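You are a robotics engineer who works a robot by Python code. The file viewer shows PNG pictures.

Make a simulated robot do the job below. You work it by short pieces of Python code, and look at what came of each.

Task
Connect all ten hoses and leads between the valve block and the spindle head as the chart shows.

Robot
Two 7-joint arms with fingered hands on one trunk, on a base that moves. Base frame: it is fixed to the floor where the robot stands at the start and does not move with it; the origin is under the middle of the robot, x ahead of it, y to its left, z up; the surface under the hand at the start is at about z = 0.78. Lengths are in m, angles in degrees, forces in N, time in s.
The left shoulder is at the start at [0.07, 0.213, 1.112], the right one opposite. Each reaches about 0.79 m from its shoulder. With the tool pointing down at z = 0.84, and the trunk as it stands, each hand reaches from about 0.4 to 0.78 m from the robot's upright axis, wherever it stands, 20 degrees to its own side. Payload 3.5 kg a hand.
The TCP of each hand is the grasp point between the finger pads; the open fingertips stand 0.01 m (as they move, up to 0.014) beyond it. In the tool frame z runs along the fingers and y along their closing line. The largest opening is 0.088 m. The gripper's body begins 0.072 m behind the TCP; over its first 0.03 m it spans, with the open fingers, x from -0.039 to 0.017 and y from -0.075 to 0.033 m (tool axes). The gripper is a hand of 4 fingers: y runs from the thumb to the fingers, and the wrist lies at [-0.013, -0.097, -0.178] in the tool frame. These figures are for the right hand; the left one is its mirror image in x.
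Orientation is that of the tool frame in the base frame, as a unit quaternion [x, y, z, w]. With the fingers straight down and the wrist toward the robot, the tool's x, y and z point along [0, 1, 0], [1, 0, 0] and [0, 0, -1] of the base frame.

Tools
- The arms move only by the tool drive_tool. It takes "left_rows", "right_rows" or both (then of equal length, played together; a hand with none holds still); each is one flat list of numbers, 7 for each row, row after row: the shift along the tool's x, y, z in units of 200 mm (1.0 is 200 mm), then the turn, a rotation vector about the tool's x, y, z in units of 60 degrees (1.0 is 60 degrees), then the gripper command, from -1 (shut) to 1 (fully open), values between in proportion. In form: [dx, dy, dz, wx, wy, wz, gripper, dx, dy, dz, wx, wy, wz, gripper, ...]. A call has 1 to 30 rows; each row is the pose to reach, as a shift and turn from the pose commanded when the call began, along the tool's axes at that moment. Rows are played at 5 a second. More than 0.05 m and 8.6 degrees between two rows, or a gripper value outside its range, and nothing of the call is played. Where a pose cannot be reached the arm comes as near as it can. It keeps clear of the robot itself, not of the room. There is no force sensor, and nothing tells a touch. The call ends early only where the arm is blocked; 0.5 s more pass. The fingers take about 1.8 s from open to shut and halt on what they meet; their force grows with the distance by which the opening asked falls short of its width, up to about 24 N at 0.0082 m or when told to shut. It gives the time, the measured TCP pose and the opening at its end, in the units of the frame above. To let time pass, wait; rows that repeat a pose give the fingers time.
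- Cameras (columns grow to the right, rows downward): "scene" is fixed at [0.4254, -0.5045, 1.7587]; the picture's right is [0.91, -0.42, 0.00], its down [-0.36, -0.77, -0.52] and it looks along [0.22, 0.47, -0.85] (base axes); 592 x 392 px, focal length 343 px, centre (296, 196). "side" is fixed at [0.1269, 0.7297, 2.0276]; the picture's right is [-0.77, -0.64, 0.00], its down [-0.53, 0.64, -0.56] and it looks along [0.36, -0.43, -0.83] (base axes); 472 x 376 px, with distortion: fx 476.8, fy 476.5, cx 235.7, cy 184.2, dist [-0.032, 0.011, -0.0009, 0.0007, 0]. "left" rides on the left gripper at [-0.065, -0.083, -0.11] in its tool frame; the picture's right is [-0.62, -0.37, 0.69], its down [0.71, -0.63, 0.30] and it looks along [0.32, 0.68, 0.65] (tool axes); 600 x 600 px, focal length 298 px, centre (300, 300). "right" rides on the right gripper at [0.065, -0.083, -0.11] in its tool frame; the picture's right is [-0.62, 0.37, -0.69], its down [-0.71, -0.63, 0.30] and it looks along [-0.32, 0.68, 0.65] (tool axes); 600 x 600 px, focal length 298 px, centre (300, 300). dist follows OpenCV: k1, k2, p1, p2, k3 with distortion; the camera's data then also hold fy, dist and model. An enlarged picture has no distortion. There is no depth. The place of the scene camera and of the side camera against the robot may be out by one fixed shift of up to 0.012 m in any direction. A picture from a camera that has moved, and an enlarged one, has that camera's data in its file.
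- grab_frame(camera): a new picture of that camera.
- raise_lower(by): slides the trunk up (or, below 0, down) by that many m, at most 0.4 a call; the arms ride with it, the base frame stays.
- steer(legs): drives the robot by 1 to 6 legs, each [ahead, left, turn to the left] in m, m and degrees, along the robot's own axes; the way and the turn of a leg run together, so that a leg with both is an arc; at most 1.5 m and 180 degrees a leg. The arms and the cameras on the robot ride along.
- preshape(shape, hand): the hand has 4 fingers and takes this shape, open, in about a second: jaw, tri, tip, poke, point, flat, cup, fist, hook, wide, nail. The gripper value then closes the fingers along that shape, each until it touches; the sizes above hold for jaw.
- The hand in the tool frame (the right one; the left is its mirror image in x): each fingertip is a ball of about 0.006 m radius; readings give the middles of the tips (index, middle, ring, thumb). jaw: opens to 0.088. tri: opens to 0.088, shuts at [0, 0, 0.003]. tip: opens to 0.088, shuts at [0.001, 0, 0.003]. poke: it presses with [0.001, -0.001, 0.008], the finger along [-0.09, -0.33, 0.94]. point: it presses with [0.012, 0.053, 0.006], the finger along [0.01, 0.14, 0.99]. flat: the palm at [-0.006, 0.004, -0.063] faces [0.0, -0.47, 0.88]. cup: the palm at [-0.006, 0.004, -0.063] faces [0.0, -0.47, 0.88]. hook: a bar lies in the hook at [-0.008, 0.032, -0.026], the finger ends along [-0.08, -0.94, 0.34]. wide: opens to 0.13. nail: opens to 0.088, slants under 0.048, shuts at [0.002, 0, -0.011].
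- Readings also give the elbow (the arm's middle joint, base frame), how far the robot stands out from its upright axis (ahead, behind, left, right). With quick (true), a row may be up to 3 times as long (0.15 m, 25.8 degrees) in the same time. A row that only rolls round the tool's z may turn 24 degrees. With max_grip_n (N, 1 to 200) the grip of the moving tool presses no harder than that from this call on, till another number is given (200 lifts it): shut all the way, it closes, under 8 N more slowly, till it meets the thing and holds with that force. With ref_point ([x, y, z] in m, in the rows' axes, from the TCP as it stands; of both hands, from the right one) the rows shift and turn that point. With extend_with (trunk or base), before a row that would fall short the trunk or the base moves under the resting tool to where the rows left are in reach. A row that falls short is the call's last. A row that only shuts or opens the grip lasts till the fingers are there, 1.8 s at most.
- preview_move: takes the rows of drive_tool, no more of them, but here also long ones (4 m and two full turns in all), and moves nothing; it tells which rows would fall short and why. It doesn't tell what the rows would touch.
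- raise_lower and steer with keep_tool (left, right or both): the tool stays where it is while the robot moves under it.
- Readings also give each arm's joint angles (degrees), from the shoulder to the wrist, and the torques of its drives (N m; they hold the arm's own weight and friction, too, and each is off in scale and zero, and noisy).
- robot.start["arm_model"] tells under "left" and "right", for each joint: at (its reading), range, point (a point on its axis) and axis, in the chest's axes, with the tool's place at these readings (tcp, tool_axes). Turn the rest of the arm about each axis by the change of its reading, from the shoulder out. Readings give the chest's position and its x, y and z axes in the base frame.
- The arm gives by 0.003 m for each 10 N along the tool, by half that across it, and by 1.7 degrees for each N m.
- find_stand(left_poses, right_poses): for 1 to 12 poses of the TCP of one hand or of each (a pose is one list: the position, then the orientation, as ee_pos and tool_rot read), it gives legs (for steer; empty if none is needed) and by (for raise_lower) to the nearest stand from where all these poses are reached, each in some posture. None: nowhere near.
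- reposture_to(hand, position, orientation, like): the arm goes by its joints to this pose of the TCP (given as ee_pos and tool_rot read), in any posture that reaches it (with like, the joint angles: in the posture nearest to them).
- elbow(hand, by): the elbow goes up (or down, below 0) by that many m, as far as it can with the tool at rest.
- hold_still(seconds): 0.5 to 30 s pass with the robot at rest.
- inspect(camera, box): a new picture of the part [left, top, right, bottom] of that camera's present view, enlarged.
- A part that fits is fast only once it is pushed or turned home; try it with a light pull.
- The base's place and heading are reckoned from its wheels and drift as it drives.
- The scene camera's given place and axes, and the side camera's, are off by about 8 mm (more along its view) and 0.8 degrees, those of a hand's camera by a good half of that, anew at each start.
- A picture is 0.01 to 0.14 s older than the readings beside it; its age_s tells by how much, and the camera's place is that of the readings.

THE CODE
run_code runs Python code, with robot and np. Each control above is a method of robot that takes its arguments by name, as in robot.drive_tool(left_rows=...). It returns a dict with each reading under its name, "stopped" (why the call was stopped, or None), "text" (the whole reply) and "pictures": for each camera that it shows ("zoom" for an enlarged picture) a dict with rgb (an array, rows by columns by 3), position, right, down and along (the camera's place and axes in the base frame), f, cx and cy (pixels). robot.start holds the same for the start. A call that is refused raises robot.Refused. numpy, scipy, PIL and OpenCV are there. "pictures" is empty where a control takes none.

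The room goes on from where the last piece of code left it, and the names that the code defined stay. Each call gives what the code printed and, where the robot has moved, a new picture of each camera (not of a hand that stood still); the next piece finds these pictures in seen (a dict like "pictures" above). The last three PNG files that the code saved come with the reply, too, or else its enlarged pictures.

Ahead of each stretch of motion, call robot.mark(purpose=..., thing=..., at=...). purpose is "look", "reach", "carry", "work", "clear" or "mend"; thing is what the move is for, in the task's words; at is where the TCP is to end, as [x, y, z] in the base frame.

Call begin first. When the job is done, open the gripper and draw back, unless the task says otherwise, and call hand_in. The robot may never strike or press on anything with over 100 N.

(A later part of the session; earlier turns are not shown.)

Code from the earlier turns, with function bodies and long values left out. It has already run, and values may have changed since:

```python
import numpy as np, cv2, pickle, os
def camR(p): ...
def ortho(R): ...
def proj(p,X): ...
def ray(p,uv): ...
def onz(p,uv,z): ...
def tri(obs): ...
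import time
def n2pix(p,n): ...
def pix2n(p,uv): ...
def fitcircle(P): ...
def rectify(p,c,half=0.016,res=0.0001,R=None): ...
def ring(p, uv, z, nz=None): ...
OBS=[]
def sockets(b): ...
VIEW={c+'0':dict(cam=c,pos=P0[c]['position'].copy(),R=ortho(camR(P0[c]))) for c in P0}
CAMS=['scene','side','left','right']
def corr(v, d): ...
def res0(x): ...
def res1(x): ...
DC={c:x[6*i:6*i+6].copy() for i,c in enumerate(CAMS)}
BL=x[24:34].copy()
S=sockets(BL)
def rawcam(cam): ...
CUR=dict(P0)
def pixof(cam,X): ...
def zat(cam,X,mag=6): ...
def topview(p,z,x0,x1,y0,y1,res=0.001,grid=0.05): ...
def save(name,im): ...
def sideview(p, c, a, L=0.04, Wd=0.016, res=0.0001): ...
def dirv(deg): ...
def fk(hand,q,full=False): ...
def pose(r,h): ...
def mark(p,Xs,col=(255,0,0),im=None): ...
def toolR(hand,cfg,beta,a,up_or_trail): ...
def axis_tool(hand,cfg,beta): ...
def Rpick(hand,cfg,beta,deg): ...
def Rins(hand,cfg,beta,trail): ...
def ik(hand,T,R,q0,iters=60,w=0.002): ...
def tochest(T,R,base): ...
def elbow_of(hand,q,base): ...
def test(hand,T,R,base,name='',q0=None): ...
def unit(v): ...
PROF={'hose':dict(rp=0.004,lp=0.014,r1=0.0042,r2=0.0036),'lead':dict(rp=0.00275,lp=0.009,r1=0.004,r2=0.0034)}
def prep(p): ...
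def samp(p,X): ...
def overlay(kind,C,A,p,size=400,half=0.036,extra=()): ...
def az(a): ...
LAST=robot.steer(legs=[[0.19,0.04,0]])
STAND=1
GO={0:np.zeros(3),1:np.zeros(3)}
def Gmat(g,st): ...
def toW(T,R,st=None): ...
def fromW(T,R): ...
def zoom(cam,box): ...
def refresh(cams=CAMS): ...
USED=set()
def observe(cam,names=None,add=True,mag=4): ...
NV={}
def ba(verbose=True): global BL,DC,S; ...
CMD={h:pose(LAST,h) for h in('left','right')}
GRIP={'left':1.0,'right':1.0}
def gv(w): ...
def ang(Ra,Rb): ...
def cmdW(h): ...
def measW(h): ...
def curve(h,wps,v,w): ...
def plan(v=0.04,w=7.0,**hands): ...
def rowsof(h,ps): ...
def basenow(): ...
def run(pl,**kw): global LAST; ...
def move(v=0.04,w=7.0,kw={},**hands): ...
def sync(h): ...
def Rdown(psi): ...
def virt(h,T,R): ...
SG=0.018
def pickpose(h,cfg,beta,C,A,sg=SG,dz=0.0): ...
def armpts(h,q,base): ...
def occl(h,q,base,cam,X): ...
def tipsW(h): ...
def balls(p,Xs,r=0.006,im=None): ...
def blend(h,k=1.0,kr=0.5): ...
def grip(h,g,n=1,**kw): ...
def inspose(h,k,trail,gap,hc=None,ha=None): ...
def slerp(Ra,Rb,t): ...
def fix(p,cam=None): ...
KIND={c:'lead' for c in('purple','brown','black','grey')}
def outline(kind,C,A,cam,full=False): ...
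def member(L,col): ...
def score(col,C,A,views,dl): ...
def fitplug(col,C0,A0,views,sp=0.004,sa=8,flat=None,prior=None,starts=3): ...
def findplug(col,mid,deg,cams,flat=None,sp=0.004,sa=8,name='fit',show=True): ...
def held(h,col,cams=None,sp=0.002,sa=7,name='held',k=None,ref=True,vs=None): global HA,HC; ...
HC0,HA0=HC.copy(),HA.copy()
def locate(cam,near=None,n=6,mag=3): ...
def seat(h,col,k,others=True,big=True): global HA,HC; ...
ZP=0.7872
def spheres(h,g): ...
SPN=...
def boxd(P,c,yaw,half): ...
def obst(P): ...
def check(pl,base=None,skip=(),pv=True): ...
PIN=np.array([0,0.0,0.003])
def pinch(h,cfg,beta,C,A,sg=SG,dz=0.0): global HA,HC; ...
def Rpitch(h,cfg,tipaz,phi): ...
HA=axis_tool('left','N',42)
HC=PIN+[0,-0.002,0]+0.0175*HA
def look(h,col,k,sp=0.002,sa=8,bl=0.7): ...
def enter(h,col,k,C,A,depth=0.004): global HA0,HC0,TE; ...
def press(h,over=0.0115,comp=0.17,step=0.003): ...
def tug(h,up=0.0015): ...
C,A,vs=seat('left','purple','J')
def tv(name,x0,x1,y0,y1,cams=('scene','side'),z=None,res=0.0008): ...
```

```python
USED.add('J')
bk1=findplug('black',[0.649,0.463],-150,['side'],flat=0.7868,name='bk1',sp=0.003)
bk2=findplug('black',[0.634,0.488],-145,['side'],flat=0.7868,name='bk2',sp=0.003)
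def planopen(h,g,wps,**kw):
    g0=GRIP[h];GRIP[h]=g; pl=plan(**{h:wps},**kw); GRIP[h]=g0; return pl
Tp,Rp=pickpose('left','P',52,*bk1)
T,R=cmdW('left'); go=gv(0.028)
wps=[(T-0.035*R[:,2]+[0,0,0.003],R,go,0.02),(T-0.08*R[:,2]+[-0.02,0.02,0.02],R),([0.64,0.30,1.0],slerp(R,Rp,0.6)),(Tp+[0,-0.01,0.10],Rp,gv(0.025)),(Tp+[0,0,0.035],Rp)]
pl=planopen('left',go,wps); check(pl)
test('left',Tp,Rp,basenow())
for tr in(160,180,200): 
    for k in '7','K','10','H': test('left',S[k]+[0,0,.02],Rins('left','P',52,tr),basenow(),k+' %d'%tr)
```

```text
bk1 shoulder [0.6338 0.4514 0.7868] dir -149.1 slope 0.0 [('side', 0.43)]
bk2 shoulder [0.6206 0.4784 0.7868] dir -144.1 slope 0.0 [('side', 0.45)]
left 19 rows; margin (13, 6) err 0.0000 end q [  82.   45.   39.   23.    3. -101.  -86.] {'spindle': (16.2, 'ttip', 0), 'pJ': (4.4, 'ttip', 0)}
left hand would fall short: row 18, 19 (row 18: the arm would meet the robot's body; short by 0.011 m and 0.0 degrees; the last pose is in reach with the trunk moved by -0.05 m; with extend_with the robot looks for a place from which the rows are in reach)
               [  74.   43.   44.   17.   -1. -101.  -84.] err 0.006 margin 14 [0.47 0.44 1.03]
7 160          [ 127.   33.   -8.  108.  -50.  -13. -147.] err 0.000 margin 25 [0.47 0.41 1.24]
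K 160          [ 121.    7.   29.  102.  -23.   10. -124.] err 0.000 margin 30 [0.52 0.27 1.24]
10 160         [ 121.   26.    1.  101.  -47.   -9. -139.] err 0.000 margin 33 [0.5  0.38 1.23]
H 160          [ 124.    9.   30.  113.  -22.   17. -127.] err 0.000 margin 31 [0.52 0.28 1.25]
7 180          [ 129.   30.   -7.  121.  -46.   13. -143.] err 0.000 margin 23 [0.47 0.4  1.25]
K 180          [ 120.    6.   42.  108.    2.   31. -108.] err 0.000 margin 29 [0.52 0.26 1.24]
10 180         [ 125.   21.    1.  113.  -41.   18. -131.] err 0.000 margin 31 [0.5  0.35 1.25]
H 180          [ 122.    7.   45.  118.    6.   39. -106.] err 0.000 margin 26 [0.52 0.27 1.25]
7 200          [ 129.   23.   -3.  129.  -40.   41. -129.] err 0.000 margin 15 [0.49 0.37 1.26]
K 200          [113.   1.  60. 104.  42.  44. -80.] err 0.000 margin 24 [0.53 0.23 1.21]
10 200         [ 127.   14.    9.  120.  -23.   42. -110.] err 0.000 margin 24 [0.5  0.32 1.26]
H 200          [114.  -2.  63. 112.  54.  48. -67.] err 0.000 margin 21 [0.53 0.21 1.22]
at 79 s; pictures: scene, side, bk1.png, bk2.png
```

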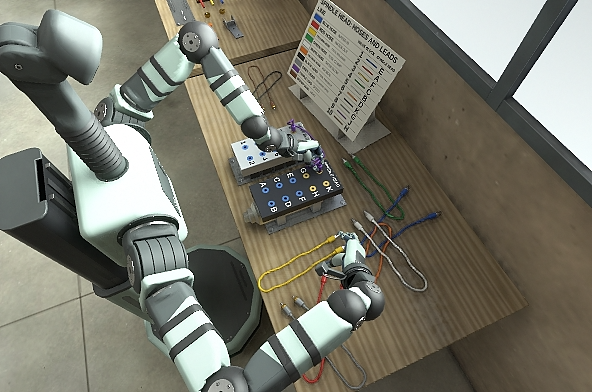

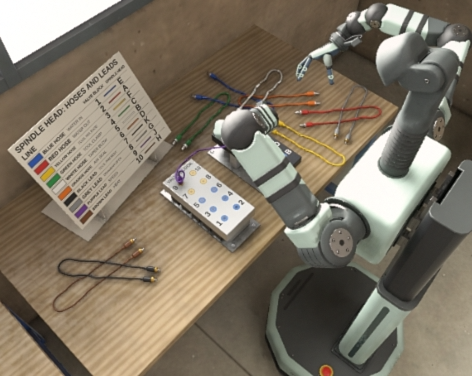

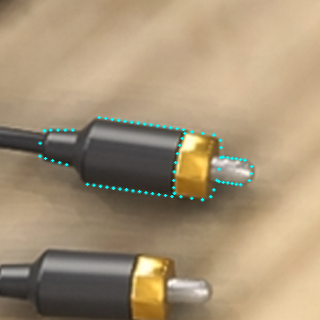

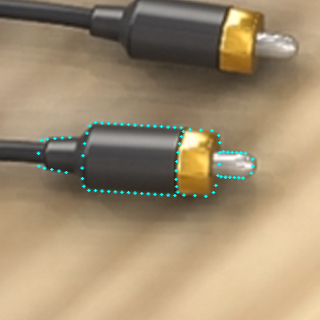

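```python
M=bk1[0]-0.018*bk1[1]
for be,d,z in((52,-149,1.05),(60,-149,1.11),(60,-140,1.11),(56,-138,1.11),(56,-140,1.05),(60,-149,1.05)):
    R_=Rpick('left','P',be,d); b=basenow(); b[3]=z
    test('left',M-R_@PIN,R_,b,'%d %d %.2f'%(be,d,z))
    if z>1.1:
        pl=planopen('left',go,wps[:2]+[([0.64,0.30,1.0],slerp(R,R_,0.6)),(M+[0,-0.01,0.1],R_),(M-R_@PIN,R_)]); check(pl)
```

```text
52 -149 1.05   [ 90.  49.  35.  32.  -6. -98. -75.] err 0.000 margin 17 [0.46 0.46 1.03]
60 -149 1.11   [ 85.  51.  33.  37. -18. -86. -73.] err 0.000 margin 29 [0.45 0.47 1.07]
left 20 rows; margin (13, 6) err 0.0000 end q [  88.   49.   36.   37.   15.  -86. -101.] {'table': (0.9, 'itip', 19), 'spindle': (16.1, 'ttip', 0), 'pJ': (4.4, 'ttip', 0)}
every row is in reach
60 -140 1.11   [ 89.  55.  28.  44. -27. -77. -61.] err 0.000 margin 38 [0.44 0.48 1.08]
left 19 rows; margin (13, 6) err 0.0000 end q [ 91.  55.  40.  46.  20. -77. -99.] {'table': (0.9, 'itip', 18), 'spindle': (16.1, 'ttip', 0), 'pJ': (4.4, 'ttip', 0)}
every row is in reach
56 -138 1.11   [ 84.  55.  36.  40. -22. -82. -62.] err 0.000 margin 33 [0.44 0.48 1.07]
left 19 rows; margin (13, 6) err 0.0000 end q [ 86.  53.  42.  40.  17. -82. -94.] {'table': (0.9, 'itip', 18), 'spindle': (16.1, 'ttip', 0), 'pJ': (4.4, 'ttip', 0)}
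every row is in reach
56 -140 1.05   [ 99.  56.  25.  47. -26. -83. -56.] err 0.000 margin 32 [0.43 0.49 1.05]
60 -149 1.05   [100.  53.  22.  46. -26. -86. -64.] err 0.000 margin 29 [0.44 0.48 1.06]
at 79 s; pictures: scene, side
```

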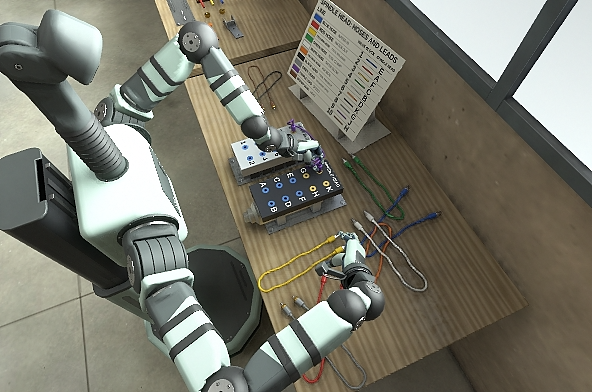

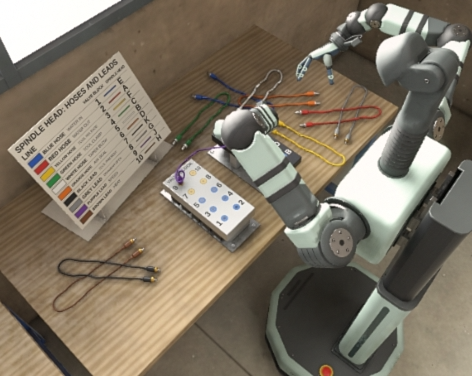

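```python
def pickpose(h,cfg,beta,C,A,sg=SG,dz=0.0,skew=0):
    R=Rpick(h,cfg,beta,az(A)+skew); M=C-sg*A; return M+[0,0,dz]-R@PIN,R
def pinch(h,cfg,beta,C,A,sg=SG,dz=0.0,skew=0,dy=0.0):
    global HC,HA
    Tp,Rp=pickpose(h,cfg,beta,C,A,sg,dz,skew); T,R=cmdW(h); Tp=Tp+dy*Rp[:,1]
    ok=move(v=0.015,**{h:[(Tp+[0,0,min(0.018,(T[2]-Tp[2])*0.55)],Rp),(Tp,Rp)]})
    if ok: grip(h,-1)
    HA=axis_tool(h,cfg,beta); HC=PIN+[0,-0.0015,-0.0005]+sg*HA
    print(np.array(LAST[h+'_fingertips'])[[0,3]]); return Tp,Rp
Tp,Rp=pickpose('left','P',56,*bk1,skew=6)
wps=[(T-0.035*R[:,2]+[0,0,0.003],R,go,0.02),(T-0.08*R[:,2]+[-0.02,0.02,0.02],R),([0.64,0.30,1.0],slerp(R,Rp,0.6)),(Tp+[0,-0.01,0.10],Rp,gv(0.024)),(Tp+[0,0,0.035],Rp)]
check(planopen('left',go,wps+[(Tp,Rp)]))
robot.mark(purpose='clear',thing='purple lead plug in J',at=[float(x) for x in wps[1][0]])
grip('left',go)
robot.mark(purpose='reach',thing='black lead plug',at=[float(x) for x in Tp])
move(left=wps)
refresh(); print(blend('left'),np.array(LAST['left_fingertips'])[[0,3]])
bk1=findplug('black',bk1[0]-0.016*bk1[1],bk1[1],['scene','side','left'],name='bk1',sp=0.002,sa=4)
a=zoom('scene',[220,100,360,200])
save('z',a['rgb'])
```

```text
left 20 rows; margin (13, 6) err 0.0000 end q [ 84.  50.  40.  34.  13. -87. -94.] {'table': (0.9, 'itip', 19), 'spindle': (16.0, 'ttip', 0), 'pJ': (4.4, 'ttip', 0)}
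every row is in reach
left t=80.2 at [0.7334 0.0208 0.9186] off [0.9 1.1 3. ] 0.3 deg open 0.0309 q [127.   0.  47. 108.  45.  24.  50.] chest z 1.1112
left t=85.1 at [0.6506 0.4629 0.8248] off [-0.   1.3  0.5] 0.2 deg open 0.0256 q [ 96.  53.  32.  45.   8. -85. -88.] chest z 1.1109
[ 0.9657 -0.3381  1.5659] [[-0.0002  0.018   0.0031]
 [-0.0007 -0.0187  0.0021]]
bk1 shoulder [0.6331 0.4496 0.7879] dir -148.3 slope -3.4 [('scene', 0.42), ('side', 0.02), ('left', 0.4)]
at 85 s; pictures: scene, left, side, bk1.png, z.png
```

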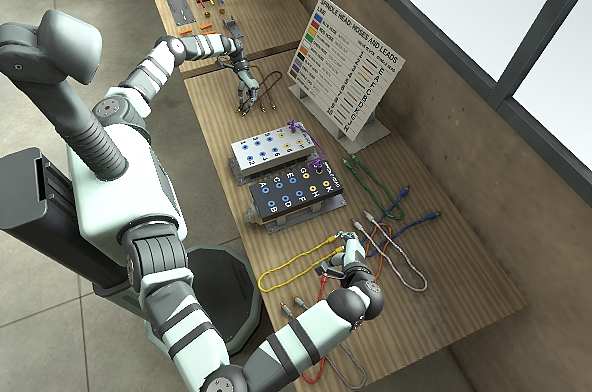

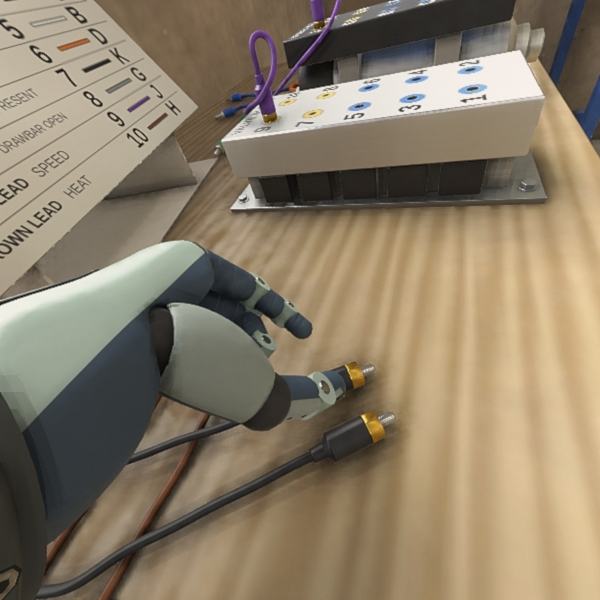

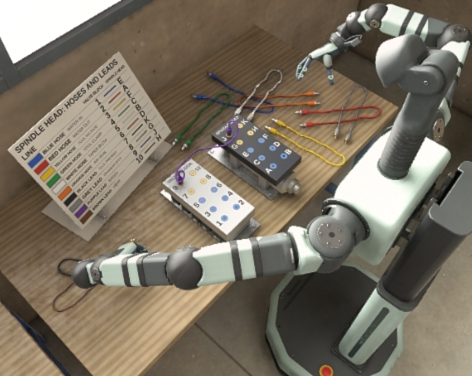

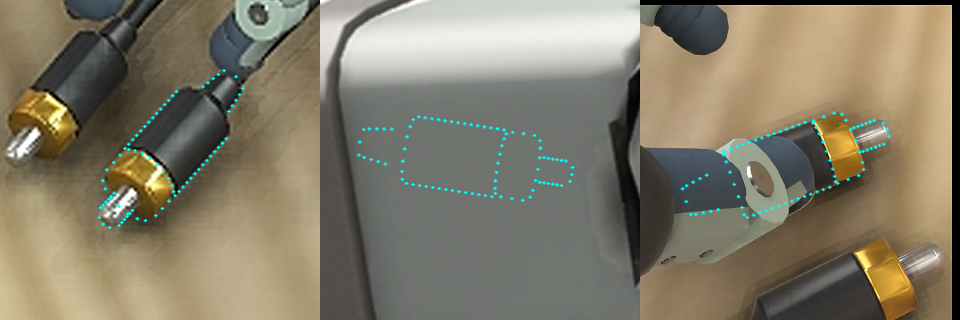

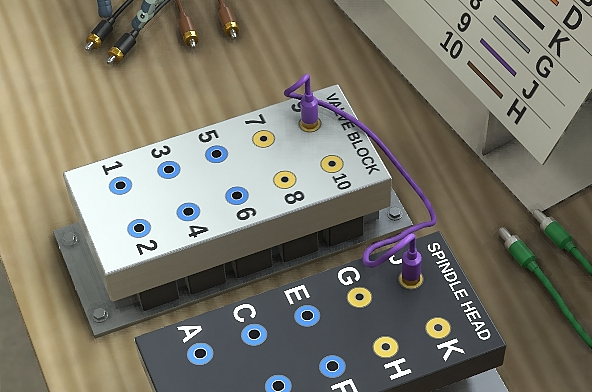

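```python
C0=bk1[0].copy(); A0=unit(np.r_[bk1[1][:2],0]); C0[2]=0.7880
Tp,Rp=pinch('left','P',56,C0,A0,skew=5,dy=0.002)
Ti,Ri=inspose('left','7',175,0.032)
robot.mark(purpose='carry',thing='black lead plug to valve block 7',at=[float(x) for x in inspose('left','7',175,0)[0]])
wps=[(Tp+[-0.003,-0.003,0.03],Rp,None,0.02),([0.645,0.36,0.90],Rpitch('left','P',-135,62)),([0.675,0.25,0.945],Rpitch('left','P',-150,95)),(Ti+[0,-0.008,0.012],slerp(Rpitch('left','P',-150,95),Ri,0.9)),(Ti,Ri)]
pl=plan(left=wps,v=0.035); check(pl)
check(plan(left=wps+[(inspose('left','7',175,-0.008))]),pv=False)
```

```text
left t=86.4 at [0.6508 0.4582 0.7917] off [-0.2 -0.2  1.2] 0.3 deg open 0.0257 q [ 88.  52.  38.  40.   6. -84. -88.] chest z 1.1109
left t=88.0 at [0.6506 0.4583 0.7915] off [-0.4 -0.1  1. ] 0.3 deg open 0.0112 q [ 88.  52.  38.  40.   6. -84. -88.] chest z 1.1109
[[-0.0008  0.01    0.0034]
 [ 0.     -0.0113  0.0025]]
left 20 rows; margin (13, 19) err 0.0000 end q [ 128.   64.   24.  123.   -7.    3. -159.] {'table': (8.3, 'itip', 0)}
every row is in reach
left 21 rows; margin (10, 19) err 0.0000 end q [ 121.   58.   18.  120.  -20.    4. -162.] {'table': (7.9, 'itip', 0), 'valve': (3.5, 'itip', 20), 'p9': (30.5, 'ttip', 19)}
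at 88 s; pictures: scene, left, side
```

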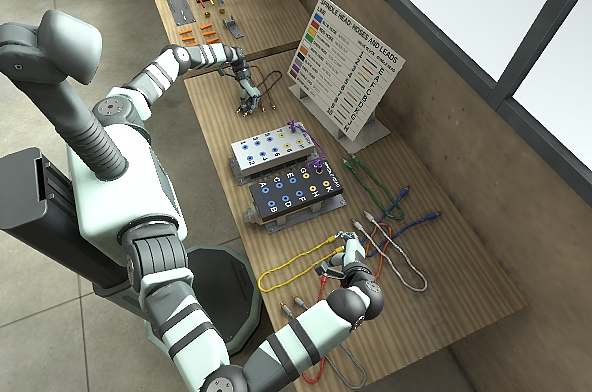

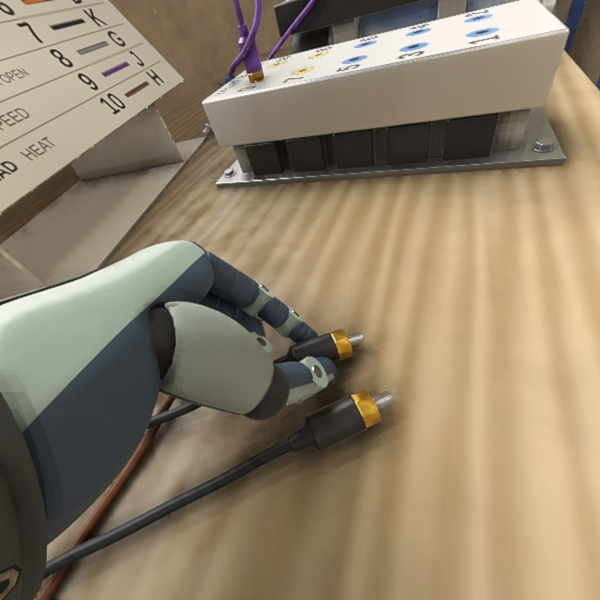

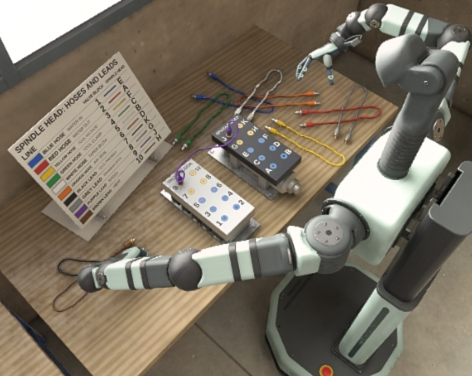

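```python
Ti,Ri=inspose('left','7',188,0.032)
wps=[(Tp+[-0.003,-0.003,0.03],Rp,None,0.02),([0.645,0.36,0.90],Rpitch('left','P',-135,62)),([0.675,0.25,0.945],Rpitch('left','P',-150,95)),(Ti+[0,-0.008,0.012],slerp(Rpitch('left','P',-150,95),Ri,0.9)),(Ti,Ri)]
pl=plan(left=wps,v=0.035); check(pl,pv=False); run(pl)
C,A,vs=look('left','black','7',sa=14)
```

```text
left 20 rows; margin (14, 18) err 0.0000 end q [ 124.   64.   30.  129.   -5.   23. -154.] {'table': (8.1, 'itip', 0), 'p9': (33.8, 'itip', 19)}
left t=92.5 at [0.6989 0.2255 0.9109] off [-0.6 -1.9  0.5] 0.1 deg open 0.0125 q [ 126.   62.   26.  130.   -8.   23. -153.] chest z 1.1101
left 7(2.3,-3.5) 5(1.5,-3.6) 8(2.2,-4.3) 10(3.1,-4.3) 6(1.4,-4.2)
  view corr [ 2.04  1.66 -1.17  0.1  -0.04 -0.06]
right 7(0.2,-0.8) 5(0.4,-0.8) 8(0.3,-0.7) 10(0.1,-0.8) 6(0.3,-0.6) 3(0.4,-0.7) 4(0.4,-0.6) 1(0.5,-0.7)
  view corr [ 0.06  0.06 -0.25  0.03 -0.04 -0.02]
held [-0.0151 -0.0007  0.0134] [-0.8649 -0.0189  0.5016] beta 59.9 pinch at s=-18.0 off [-0.8 -0.3 -1.4] [('scene', 0.19), ('side', 0.29), ('left', 0.44), ('right', 0.43)]
  tip - socket [-0.2 -1.9 22.7] shoulder - socket [ 0.4 -2.  31.7] tilt [-3.9  0.5]
at 94 s; pictures: scene, left, side, held.png
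```

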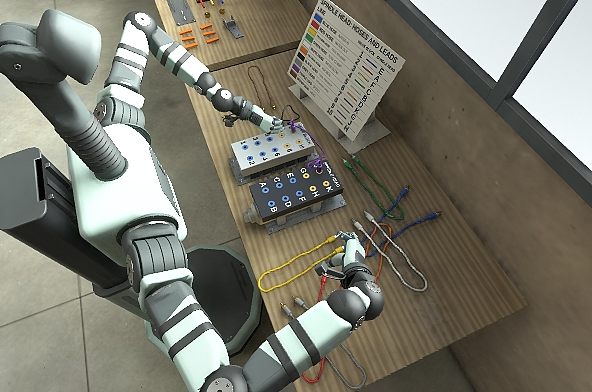

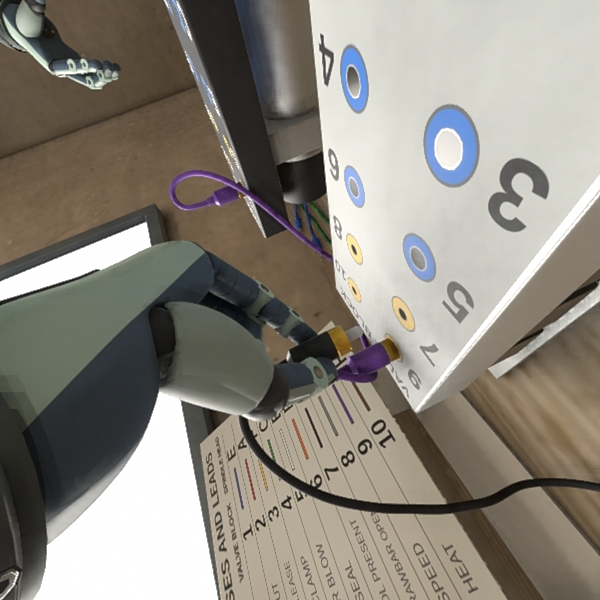

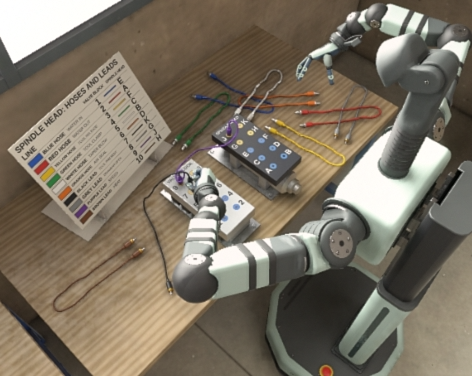

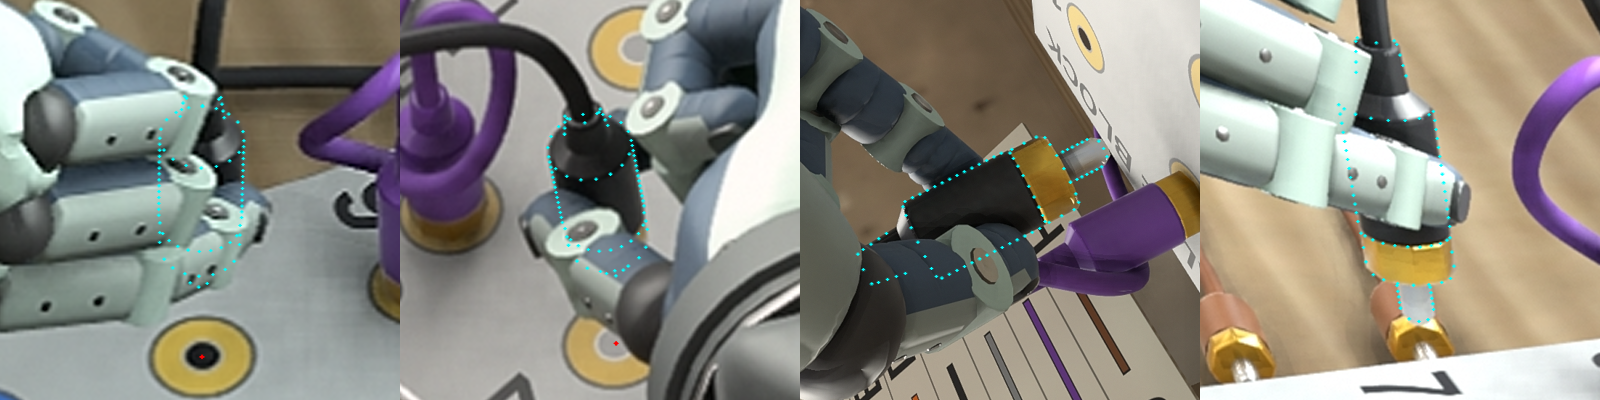

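```python
import inspect as _i
def ba(verbose=True,maxv=22):
    global DC,BL,S
    hv=[v for v in VIEW if VIEW[v]['cam'] in('left','right') and sum(o[0]==v for o in OBS)>=2]; sts=[s for s in GO if s>0]
    grp={v:[o for o in OBS if o[0]==v] for v in VIEW if v in hv or VIEW[v]['cam'] not in('left','right')}
    arr={v:(np.array([o[2] for o in g]),np.array([o[3] for o in g])[:,None],[o[1] for o in g]) for v,g in grp.items()}
    o0=34+3*len(sts)
    def un(x):
        D={c:x[6*i:6*i+6] for i,c in enumerate(CAMS)}; G={s:x[34+3*i:37+3*i] for i,s in enumerate(sts)}; G[0]=np.zeros(3)
        return D,x[24:34],G,{v:x[o0+6*i:o0+6*i+6] for i,v in enumerate(hv)}
    def res(x):
        D,b,G,N=un(x); SS=sockets(b); r=[]
        for v,(nn,sg,ks) in arr.items():
            V=VIEW[v]; pos,R=corr(V,D[V['cam']]+(N[v] if v in N else 0))
            if v in N: C,t=Gmat(G[V['stand']],V['stand']); pos=C@pos+t; R=C@R
            c=(np.array([SS[k] for k in ks])-pos)@R; r.append(((c[:,:2]/c[:,2:]-nn)/sg).ravel())
        for v in hv: r.append(N[v]/([0.0009]*3+[0.003]*3))
        for c in CAMS:
            sp,sr=(0.009,np.radians(0.6)) if c in('scene','side') else (0.003,np.radians(0.4))
            r+=[D[c][:3]/sp,D[c][3:]/sr]
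        r.append([(b[8]-0.044)/0.00005,(b[9]-0.05)/0.00005])
        for s in sts: r.append((G[s]-G[s-1])/[0.008,0.008,0.012])
        return np.concatenate(r)
    x0=np.concatenate([DC[c] for c in CAMS]+[BL]+[GO[s] for s in sts]+[NV.get(v,np.zeros(6)) for v in hv])
    m=len(res(x0)); sp=np.zeros((m,len(x0)),bool); sp[:,:o0]=True; i=0; no=sum(2*len(a[2]) for a in arr.values())
    for v,a in arr.items():
        if v in hv: j=hv.index(v); sp[i:i+2*len(a[2]),o0+6*j:o0+6*j+6]=True; sp[no+6*j:no+6*j+6,o0+6*j:o0+6*j+6]=True
        i+=2*len(a[2])
    x=x0.copy()
    for it in range(5):
        r=res(x); J=np.zeros((m,len(x)))
        for k in range(o0): d=x.copy(); d[k]+=1e-6; J[:,k]=(res(d)-r)/1e-6
        for k in range(6):
            d=x.copy(); d[o0+k::6]+=1e-6; g=(res(d)-r)/1e-6; J[:,o0+k::6]=g[:,None]*sp[:,o0+k::6]
        w=(1+(r/2)**2)**-0.25; Hs=(J*w[:,None]).T@(J*w[:,None]); x=x-np.linalg.solve(Hs,(J*w[:,None]).T@(r*w))
    D,b,G,N=un(x); old=BL.copy()
    DC={c:D[c].copy() for c in CAMS}; BL=b.copy(); S=sockets(BL); NV.update(N)
    for s in sts: GO[s]=G[s].copy()
    sd=np.sqrt(np.diag(np.linalg.inv(Hs)))
    print('ba: rms %.2f'%np.sqrt(np.mean(res(x)[:no]**2)),'valve shift',np.round((BL-old)[:3]*1000,1),'z',BL[2],'odo',np.round(GO[STAND]*[1000,1000,57.3],2),'| '.join('%s %s'%(c,np.round(DC[c][:3]*1000,1)) for c in CAMS[2:]),'last',np.round(N[hv[-1]]*([1000]*3+[57.3]*3),2))
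t=time.time(); ba(); print(time.time()-t)
C,A,vs=held('left','black',k='7',sp=0.0015,sa=4,ref=False)
Ti,Ri=inspose('left','7',188,0.012)
pl=plan(left=[(Ti,Ri)],v=0.012,w=4); check(pl,pv=False); run(pl)
C,A,vs=look('left','black','7',sp=0.001,sa=4,bl=0)
```

```text
ba: rms 0.13 valve shift [-2.1 -0.1  1.1] z 0.8601573711971509 odo [-0.84  0.28 -0.11] left [0.5 1.8 2. ]| right [ 1.8 -2.2  3.6] last [-0.14 -0.02 -0.3   0.01 -0.05 -0.02]
1.1030211448669434
held [-0.0153 -0.0002  0.0111] [-0.8638 -0.0177  0.5035] beta 59.8 pinch at s=-17.0 off [ 0.3 -0.8  0.4] [('scene', 0.2), ('side', 0.29), ('left', 0.44), ('right', 0.43)]
  tip - socket [-0.1 -1.9 22.7] shoulder - socket [ 0.5 -1.9 31.7] tilt [-3.8  0.5]
left 3 rows; margin (10, 2) err 0.0000 end q [ 121.   57.   19.  129.  -25.   26. -162.] {'valve': (21.8, 'cam', 2), 'p9': (28.7, 'itip', 2)}
left t=95.2 at [0.6972 0.2296 0.892 ] off [-0.1  0.6  1. ] 0.3 deg open 0.0117 q [ 118.   62.   26.  129.  -19.   25. -163.] chest z 1.1101
left 7(1.6,-0.1) 5(1.3,-0.1) 8(1.4,-0.3) 10(1.4,-0.1) 6(1.2,-0.6)
  view corr [ 0.19 -0.57  0.04  0.04 -0.08  0.  ]
right 7(0.8,-0.7) 5(0.8,-0.6) 8(0.7,-0.5) 10(0.7,-0.6) 6(0.8,-0.5) 3(0.8,-0.5) 4(0.8,-0.5) 1(0.9,-0.5)
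  view corr [-0.07  0.02 -0.09  0.02 -0.07 -0.04]
held [-0.0154  0.      0.0113] [-0.8622 -0.0114  0.5065] beta 59.6 pinch at s=-17.1 off [ 0.2 -0.9  0.3] [('scene', 0.25), ('side', 0.26), ('left', 0.47), ('right', 0.4)]
  tip - socket [ 0.3 -0.2  2.9] shoulder - socket [ 0.2 -0.2 11.9] tilt [ 0.2 -0.3]
at 95 s; pictures: scene, left, side, held.png
```

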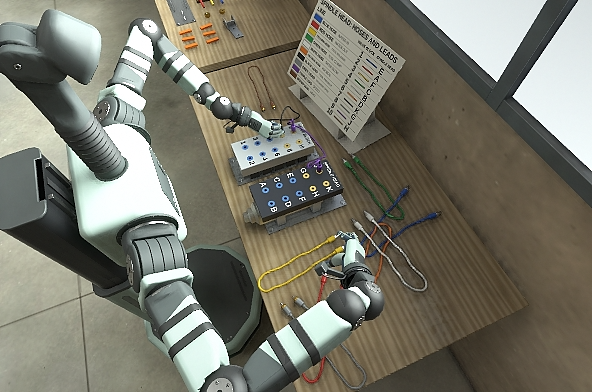

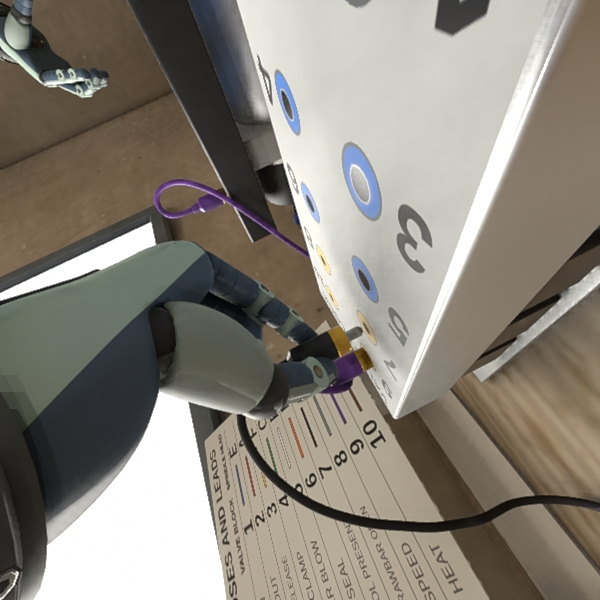

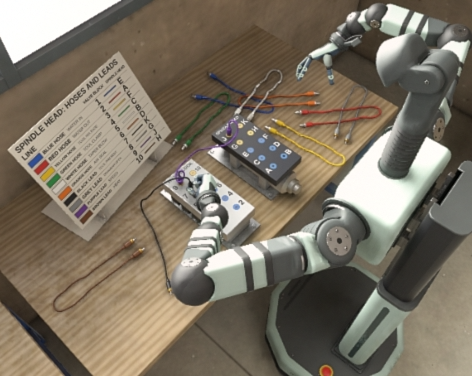

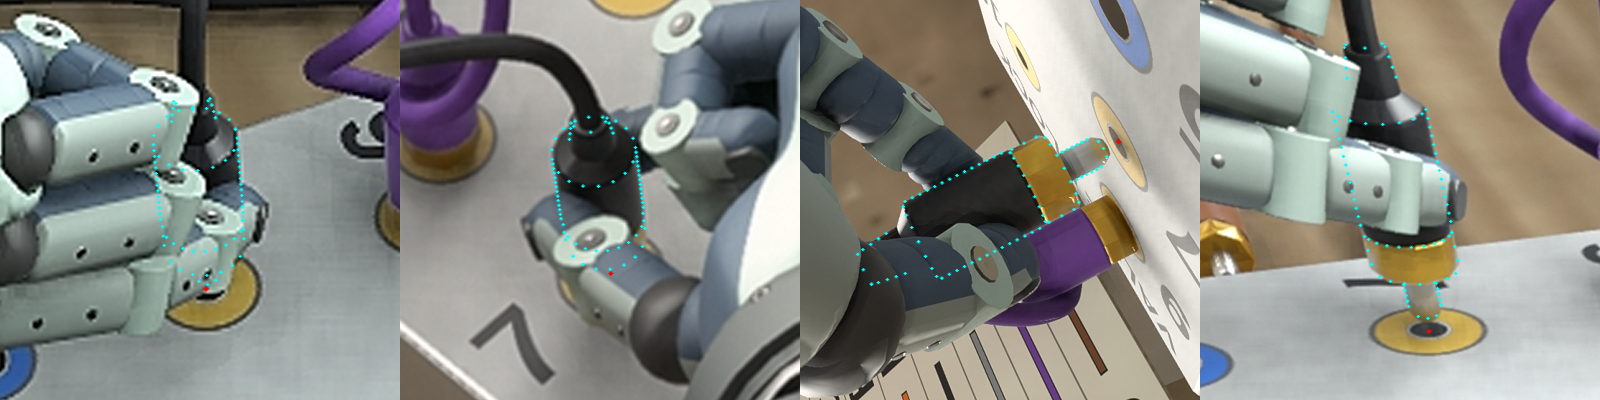

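```python
def run(pl,tol=0.01,**kw):
    global LAST
    n=len(next(iter(pl.values()))); k=int(np.ceil(n/30)); m=int(np.ceil(n/k))
    for i in range(0,n,m):
        LAST=robot.drive_tool(**{h+'_rows':rowsof(h,ps[i:i+m]) for h,ps in pl.items()},**kw); bad=LAST['stopped'] is not None
        for h,ps in pl.items():
            T,R,g=ps[i:i+m][-1]; CMD[h]=fromW(T,R); GRIP[h]=g; Tm,Rm=pose(LAST,h); d=Tm-CMD[h][0]; a=ang(Rm,CMD[h][1])
            print('%s t=%.1f at'%(h,LAST['time_s']),toW(Tm,Rm)[0],'off',np.round(d*1000,1),'%.1f deg'%a,'open',LAST[h+'_opening'],'q',np.round(LAST[h+'_joint angles']),'cz',LAST['chest position'][2])
            if np.linalg.norm(d)>tol or a>4: bad=True
        if bad: print('STOPPED/OFF:',LAST['stopped'],LAST['text'][:200]); return False
    return True
def force(h,dtq):
    T,R,pts,axs=fk(h,LAST[h+'_joint angles'],True); J=np.cross(axs,T-pts); w=np.array([.4,.4,.5,.6,1,1,1])
    return -np.linalg.lstsq(J*w[:,None],dtq*w,rcond=None)[0]
def push(h,col,k,C,A,over=0.011,comp=0.10):
    global HC0,HA0,TE,TQ0
    HC0,HA0=HC.copy(),HA.copy(); T,R=cmdW(h); tip=C+PROF[KIND[col]]['lp']*A; d=S[k]-tip
    robot.mark(purpose='work',thing='push %s %s plug into %s'%(col,KIND[col],k),at=[float(x) for x in T+S[k]-C])
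    T1=T+[d[0],d[1],0]; up=-d[2]; TE=T1+[0,0,S[k][2]-C[2]]; y=unit(np.r_[R[:2,1],0])
    zs=([max(0,up-0.002)*0.6] if np.hypot(d[0],d[1])>0.0008 else [])+[max(0,up-0.0015),up+0.0005]
    end=T[2]-TE[2]+over; zs+=list(np.linspace(up+0.0005,end,int(np.ceil((end-up)/0.003))+1)[1:])
    TQ0=np.array(LAST[h+'_joint torques'])
    ok=run({h:[(T1-[0,0,z]-y*comp*min(over,max(0,z-up-0.002)),R,-1) for z in zs]},tol=0.025); print('force on hand',np.round(force(h,np.array(LAST[h+'_joint torques'])-TQ0),1)); return ok
def tug(h,up=0.002):
    T,R=cmdW(h); ok=run({h:[(T+(TE+[0,0,up]-T)*f,R,-1) for f in(0.4,0.8,1)]}); print('force on hand',np.round(force(h,np.array(LAST[h+'_joint torques'])-TQ0),1)); return ok
push('left','black','7',C,A)
C,A,vs=seat('left','black','7')
```

```text
left t=97.4 at [0.6967 0.2277 0.8778] off [-0.2 -2.6  9.7] 0.8 deg open 0.0102 q [ 112.   62.   28.  127.  -24.   25. -167.] cz 1.1107
force on hand [-0.4 -0.1 16.2]
left 5(1.9,-1.0)
  view corr [ 0.11 -0.19 -0.01  0.03  0.02 -0.  ]
right 5(0.7,2.6) 8(1.0,2.7) 10(1.2,2.8) 6(0.7,2.5) 3(0.3,2.5) 4(0.5,2.3) 2(0.3,2.0) G(1.3,2.2) 1(0.2,2.3)
  view corr [-0.52  0.58  0.23 -0.11 -0.    0.1 ]
held [-0.0023  0.0022  0.0039] [-0.8642 -0.1243  0.4875] beta 60.6 pinch at s=-4.3 off [ 0.6 -2.6  0.4] [('scene', 0.26), ('side', 0.29), ('left', 0.37), ('right', 0.3)]
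  tip - socket [-0.1  0.2 -4.9] shoulder - socket [ 0.2 -0.7  4.1] tilt [-1.7  5.9]
at 97 s; pictures: scene, left, side, held.png
```

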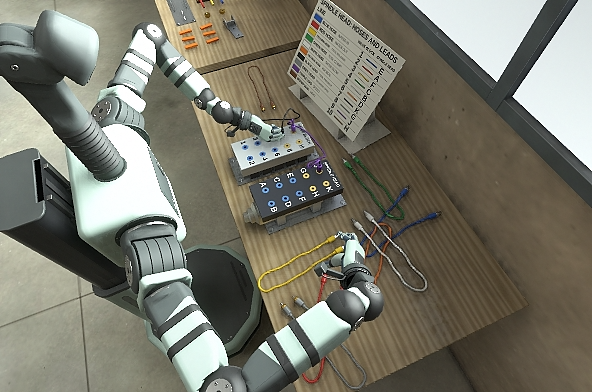

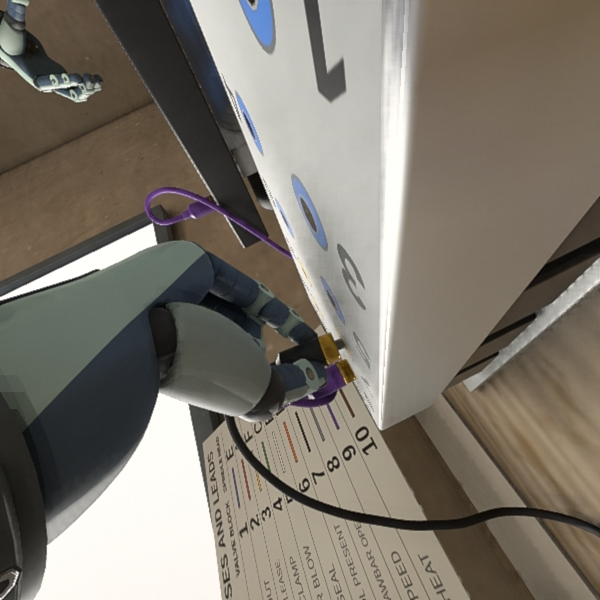

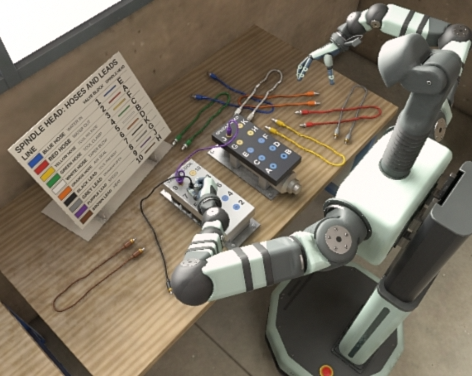

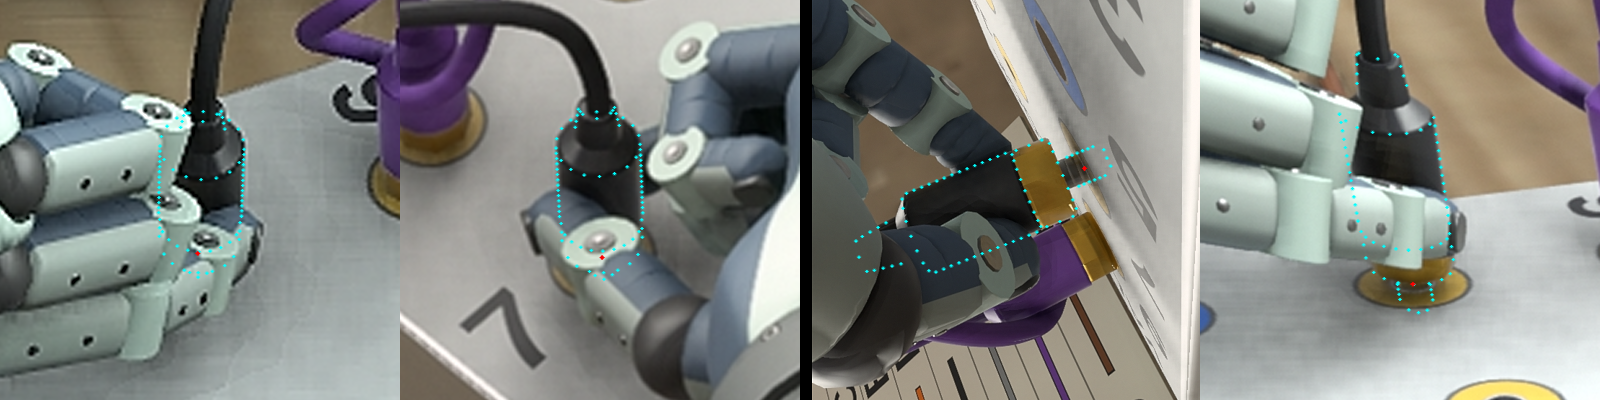

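```python
Tm,Rm=measW('left'); s=spheres('left',-1); P=Tm+s[:,:3]@Rm.T; d=obst(P)['valve']-s[:,3]
print({SPN[i]:round(d[i]*1000,1) for i in range(len(d)) if d[i]<0.03}, P[17], fix(rawcam('left'))['position'],LAST['left_fingertips'],(C-Tm)@Rm)
cp=P[17]
save('c1',np.hstack([zat('right',cp,5)['rgb']])); save('c2',zat('scene',cp,6)['rgb'])
save('big',np.hstack([overlay('lead',C,A,vs[i][0],600,0.026,extra=[S['7']]) for i in(2,3)]))
```

```text
{'itip': np.float64(10.2), 'idip': np.float64(16.1), 'ipip': np.float64(24.1), 'ttip': np.float64(10.0), 'tip': np.float64(16.2), 'tmcp': np.float64(23.9), 'cam': np.float64(12.7)} [0.5445 0.3012 0.8744] [0.5618 0.2898 0.8729] [[-0.0008, 0.01, 0.0034], [0.0066, -0.0019, -0.0491], [0.022, -0.0027, -0.055], [0.0048, -0.0098, 0.001]] [-0.0104 -0.0007  0.0091]
at 97 s; pictures: c1.png, c2.png, big.png
```

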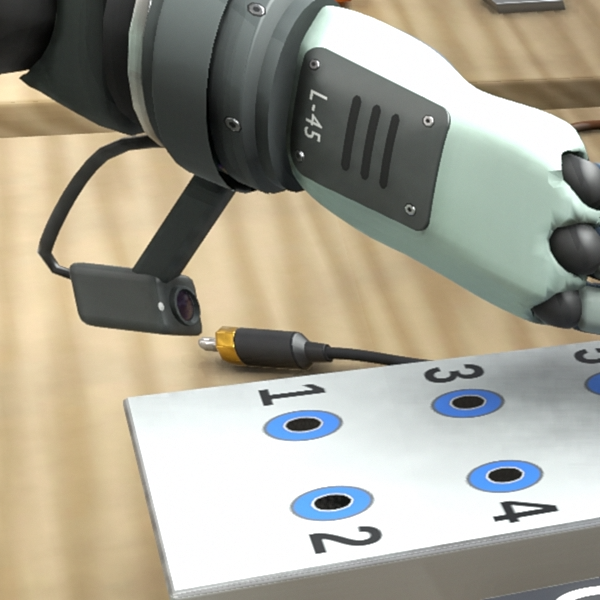

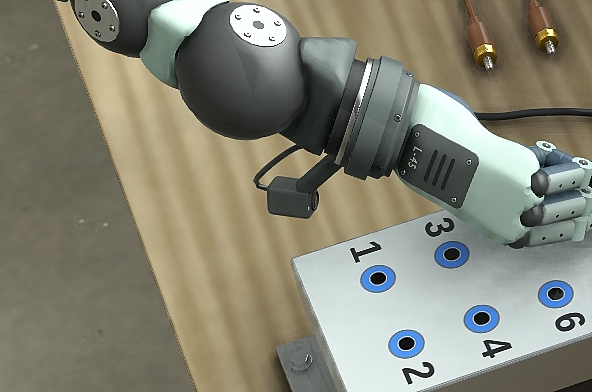

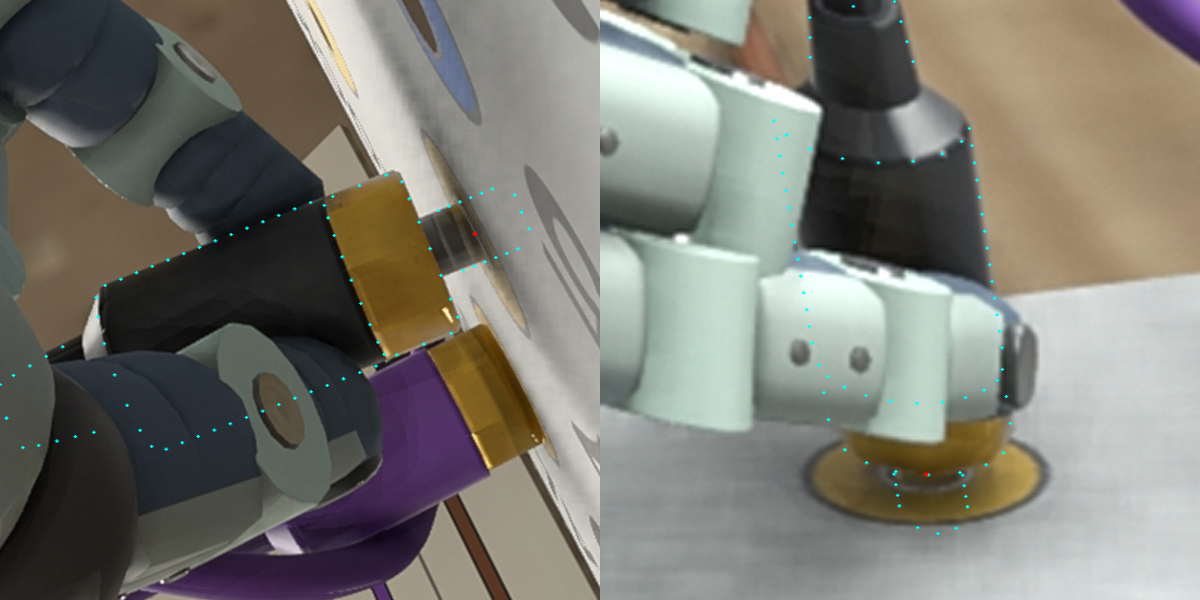

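```python
T,R=cmdW('left')
run({'left':[(T+np.array([-0.0006,0.0027,-0.001])*f,R,-1) for f in(0.35,0.7,1)]},tol=0.025); print(force('left',np.array(LAST['left_joint torques'])-TQ0),LAST['left_fingertips'])
HC0=np.array([-0.0115,-0.0005,0.0095])
C,A,vs=seat('left','black','7')
```

```text
left t=98.2 at [0.6973 0.229  0.8757] off [ 1.  -4.   8.6] 0.7 deg open 0.0103 q [ 112.   62.   28.  127.  -24.   25. -167.] cz 1.1105
[ 0.7388 -0.7326 13.0621] [[-0.0008, 0.01, 0.0034], [0.0066, -0.0019, -0.0491], [0.022, -0.0027, -0.055], [0.0029, -0.0103, 0.001]]
left 
right 5(0.6,2.6) 8(0.9,2.7) 10(1.2,2.8) 6(0.7,2.5) 3(0.2,2.5) 4(0.4,2.3) 1(0.2,2.4) 2(0.2,2.1) G(1.2,2.2)
  view corr [-0.5   0.57  0.27 -0.11  0.01  0.09]
held [-0.0044  0.004   0.005 ] [-0.8686 -0.0246  0.4949] beta 60.3 pinch at s=-6.1 off [ 0.2 -4.3  0.2] [('scene', 0.26), ('side', 0.23), ('left', 0.31), ('right', 0.27)]
  tip - socket [-0.3  0.1 -8.3] shoulder - socket [-0.2  0.1  0.7] tilt [-0.6  0.3]
at 98 s; pictures: scene, side, held.png
```

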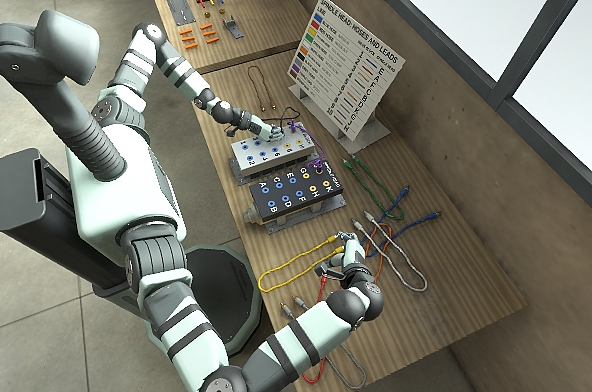

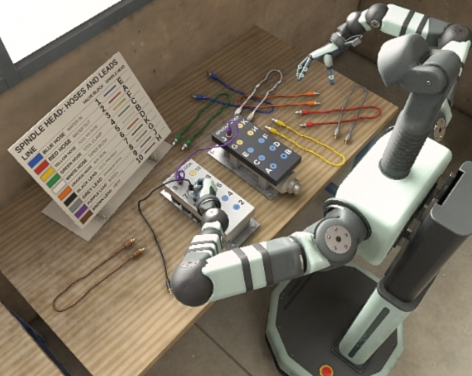

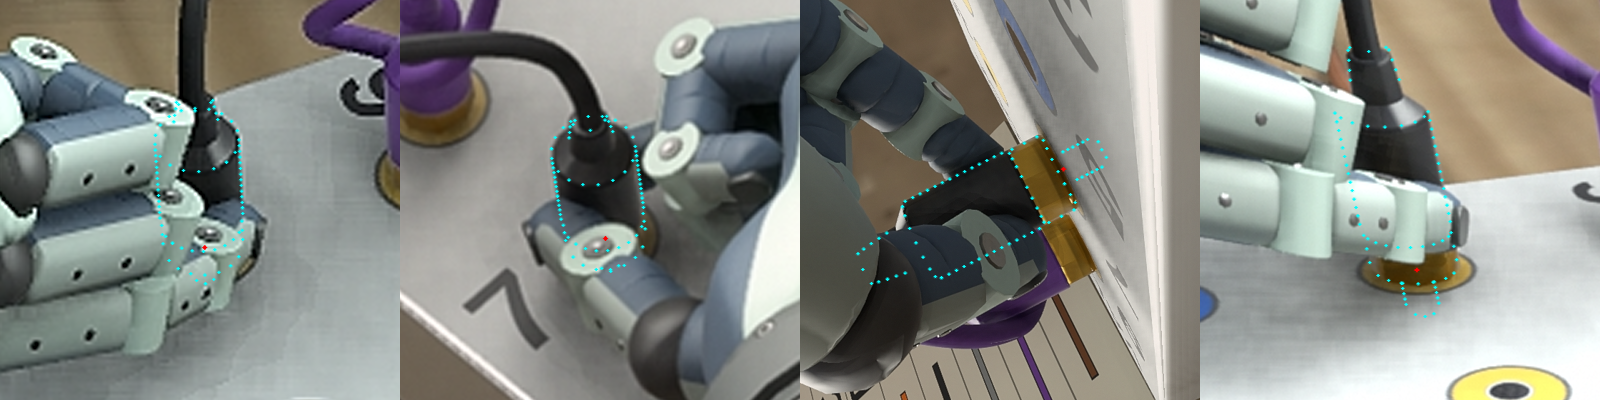

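```python
T,R=cmdW('left')
run({'left':[(T+np.array([-0.0002,0.0005,-0.003])*f,R,-1) for f in(0.5,1)]},tol=0.025); print(force('left',np.array(LAST['left_joint torques'])-TQ0))
tug('left',0.001)
HC0=np.array([-0.0145,-0.0005,0.011])
C,A,vs=seat('left','black','7')
tv('tv',0.44,0.9,0.2,0.6)
```

```text
left t=99.0 at [0.6973 0.2293 0.8753] off [ 1.2 -4.2 11.2] 0.9 deg open 0.0105 q [ 111.   62.   28.  127.  -24.   24. -168.] cz 1.1106
[ 1.9584 -0.9944 16.6086]
left t=99.9 at [0.6986 0.2304 0.8786] off [ 1.6  1.2 -1.5] 0.5 deg open 0.0105 q [ 114.   62.   27.  128.  -21.   25. -165.] cz 1.1106
force on hand [ 4.8  0.6 -4.4]
left 5(1.8,-0.9) 6(1.3,-1.5)
  view corr [ 0.17 -0.36  0.34 -0.03  0.02 -0.06]
right 5(1.6,0.1) 8(1.5,-0.0) 10(1.5,-0.2) 6(1.5,0.2) 3(1.5,0.4) 4(1.4,0.3) 2(1.4,0.5) G(1.2,-0.1) 1(1.5,0.7)
  view corr [-0.54  0.12  0.1   0.03 -0.06 -0.12]
held [-0.0154 -0.0006  0.0119] [-0.8517  0.0536  0.5213] beta 58.5 pinch at s=-16.3 off [-0.4  0.7 -0.6] [('scene', 0.23), ('side', 0.22), ('left', 0.34), ('right', 0.33)]
  tip - socket [ 0.6  0.1 -8.3] shoulder - socket [0.3 0.7 0.7] tilt [ 1.8 -3.9]
at 100 s; pictures: scene, left, side, held.png, tv.png
```

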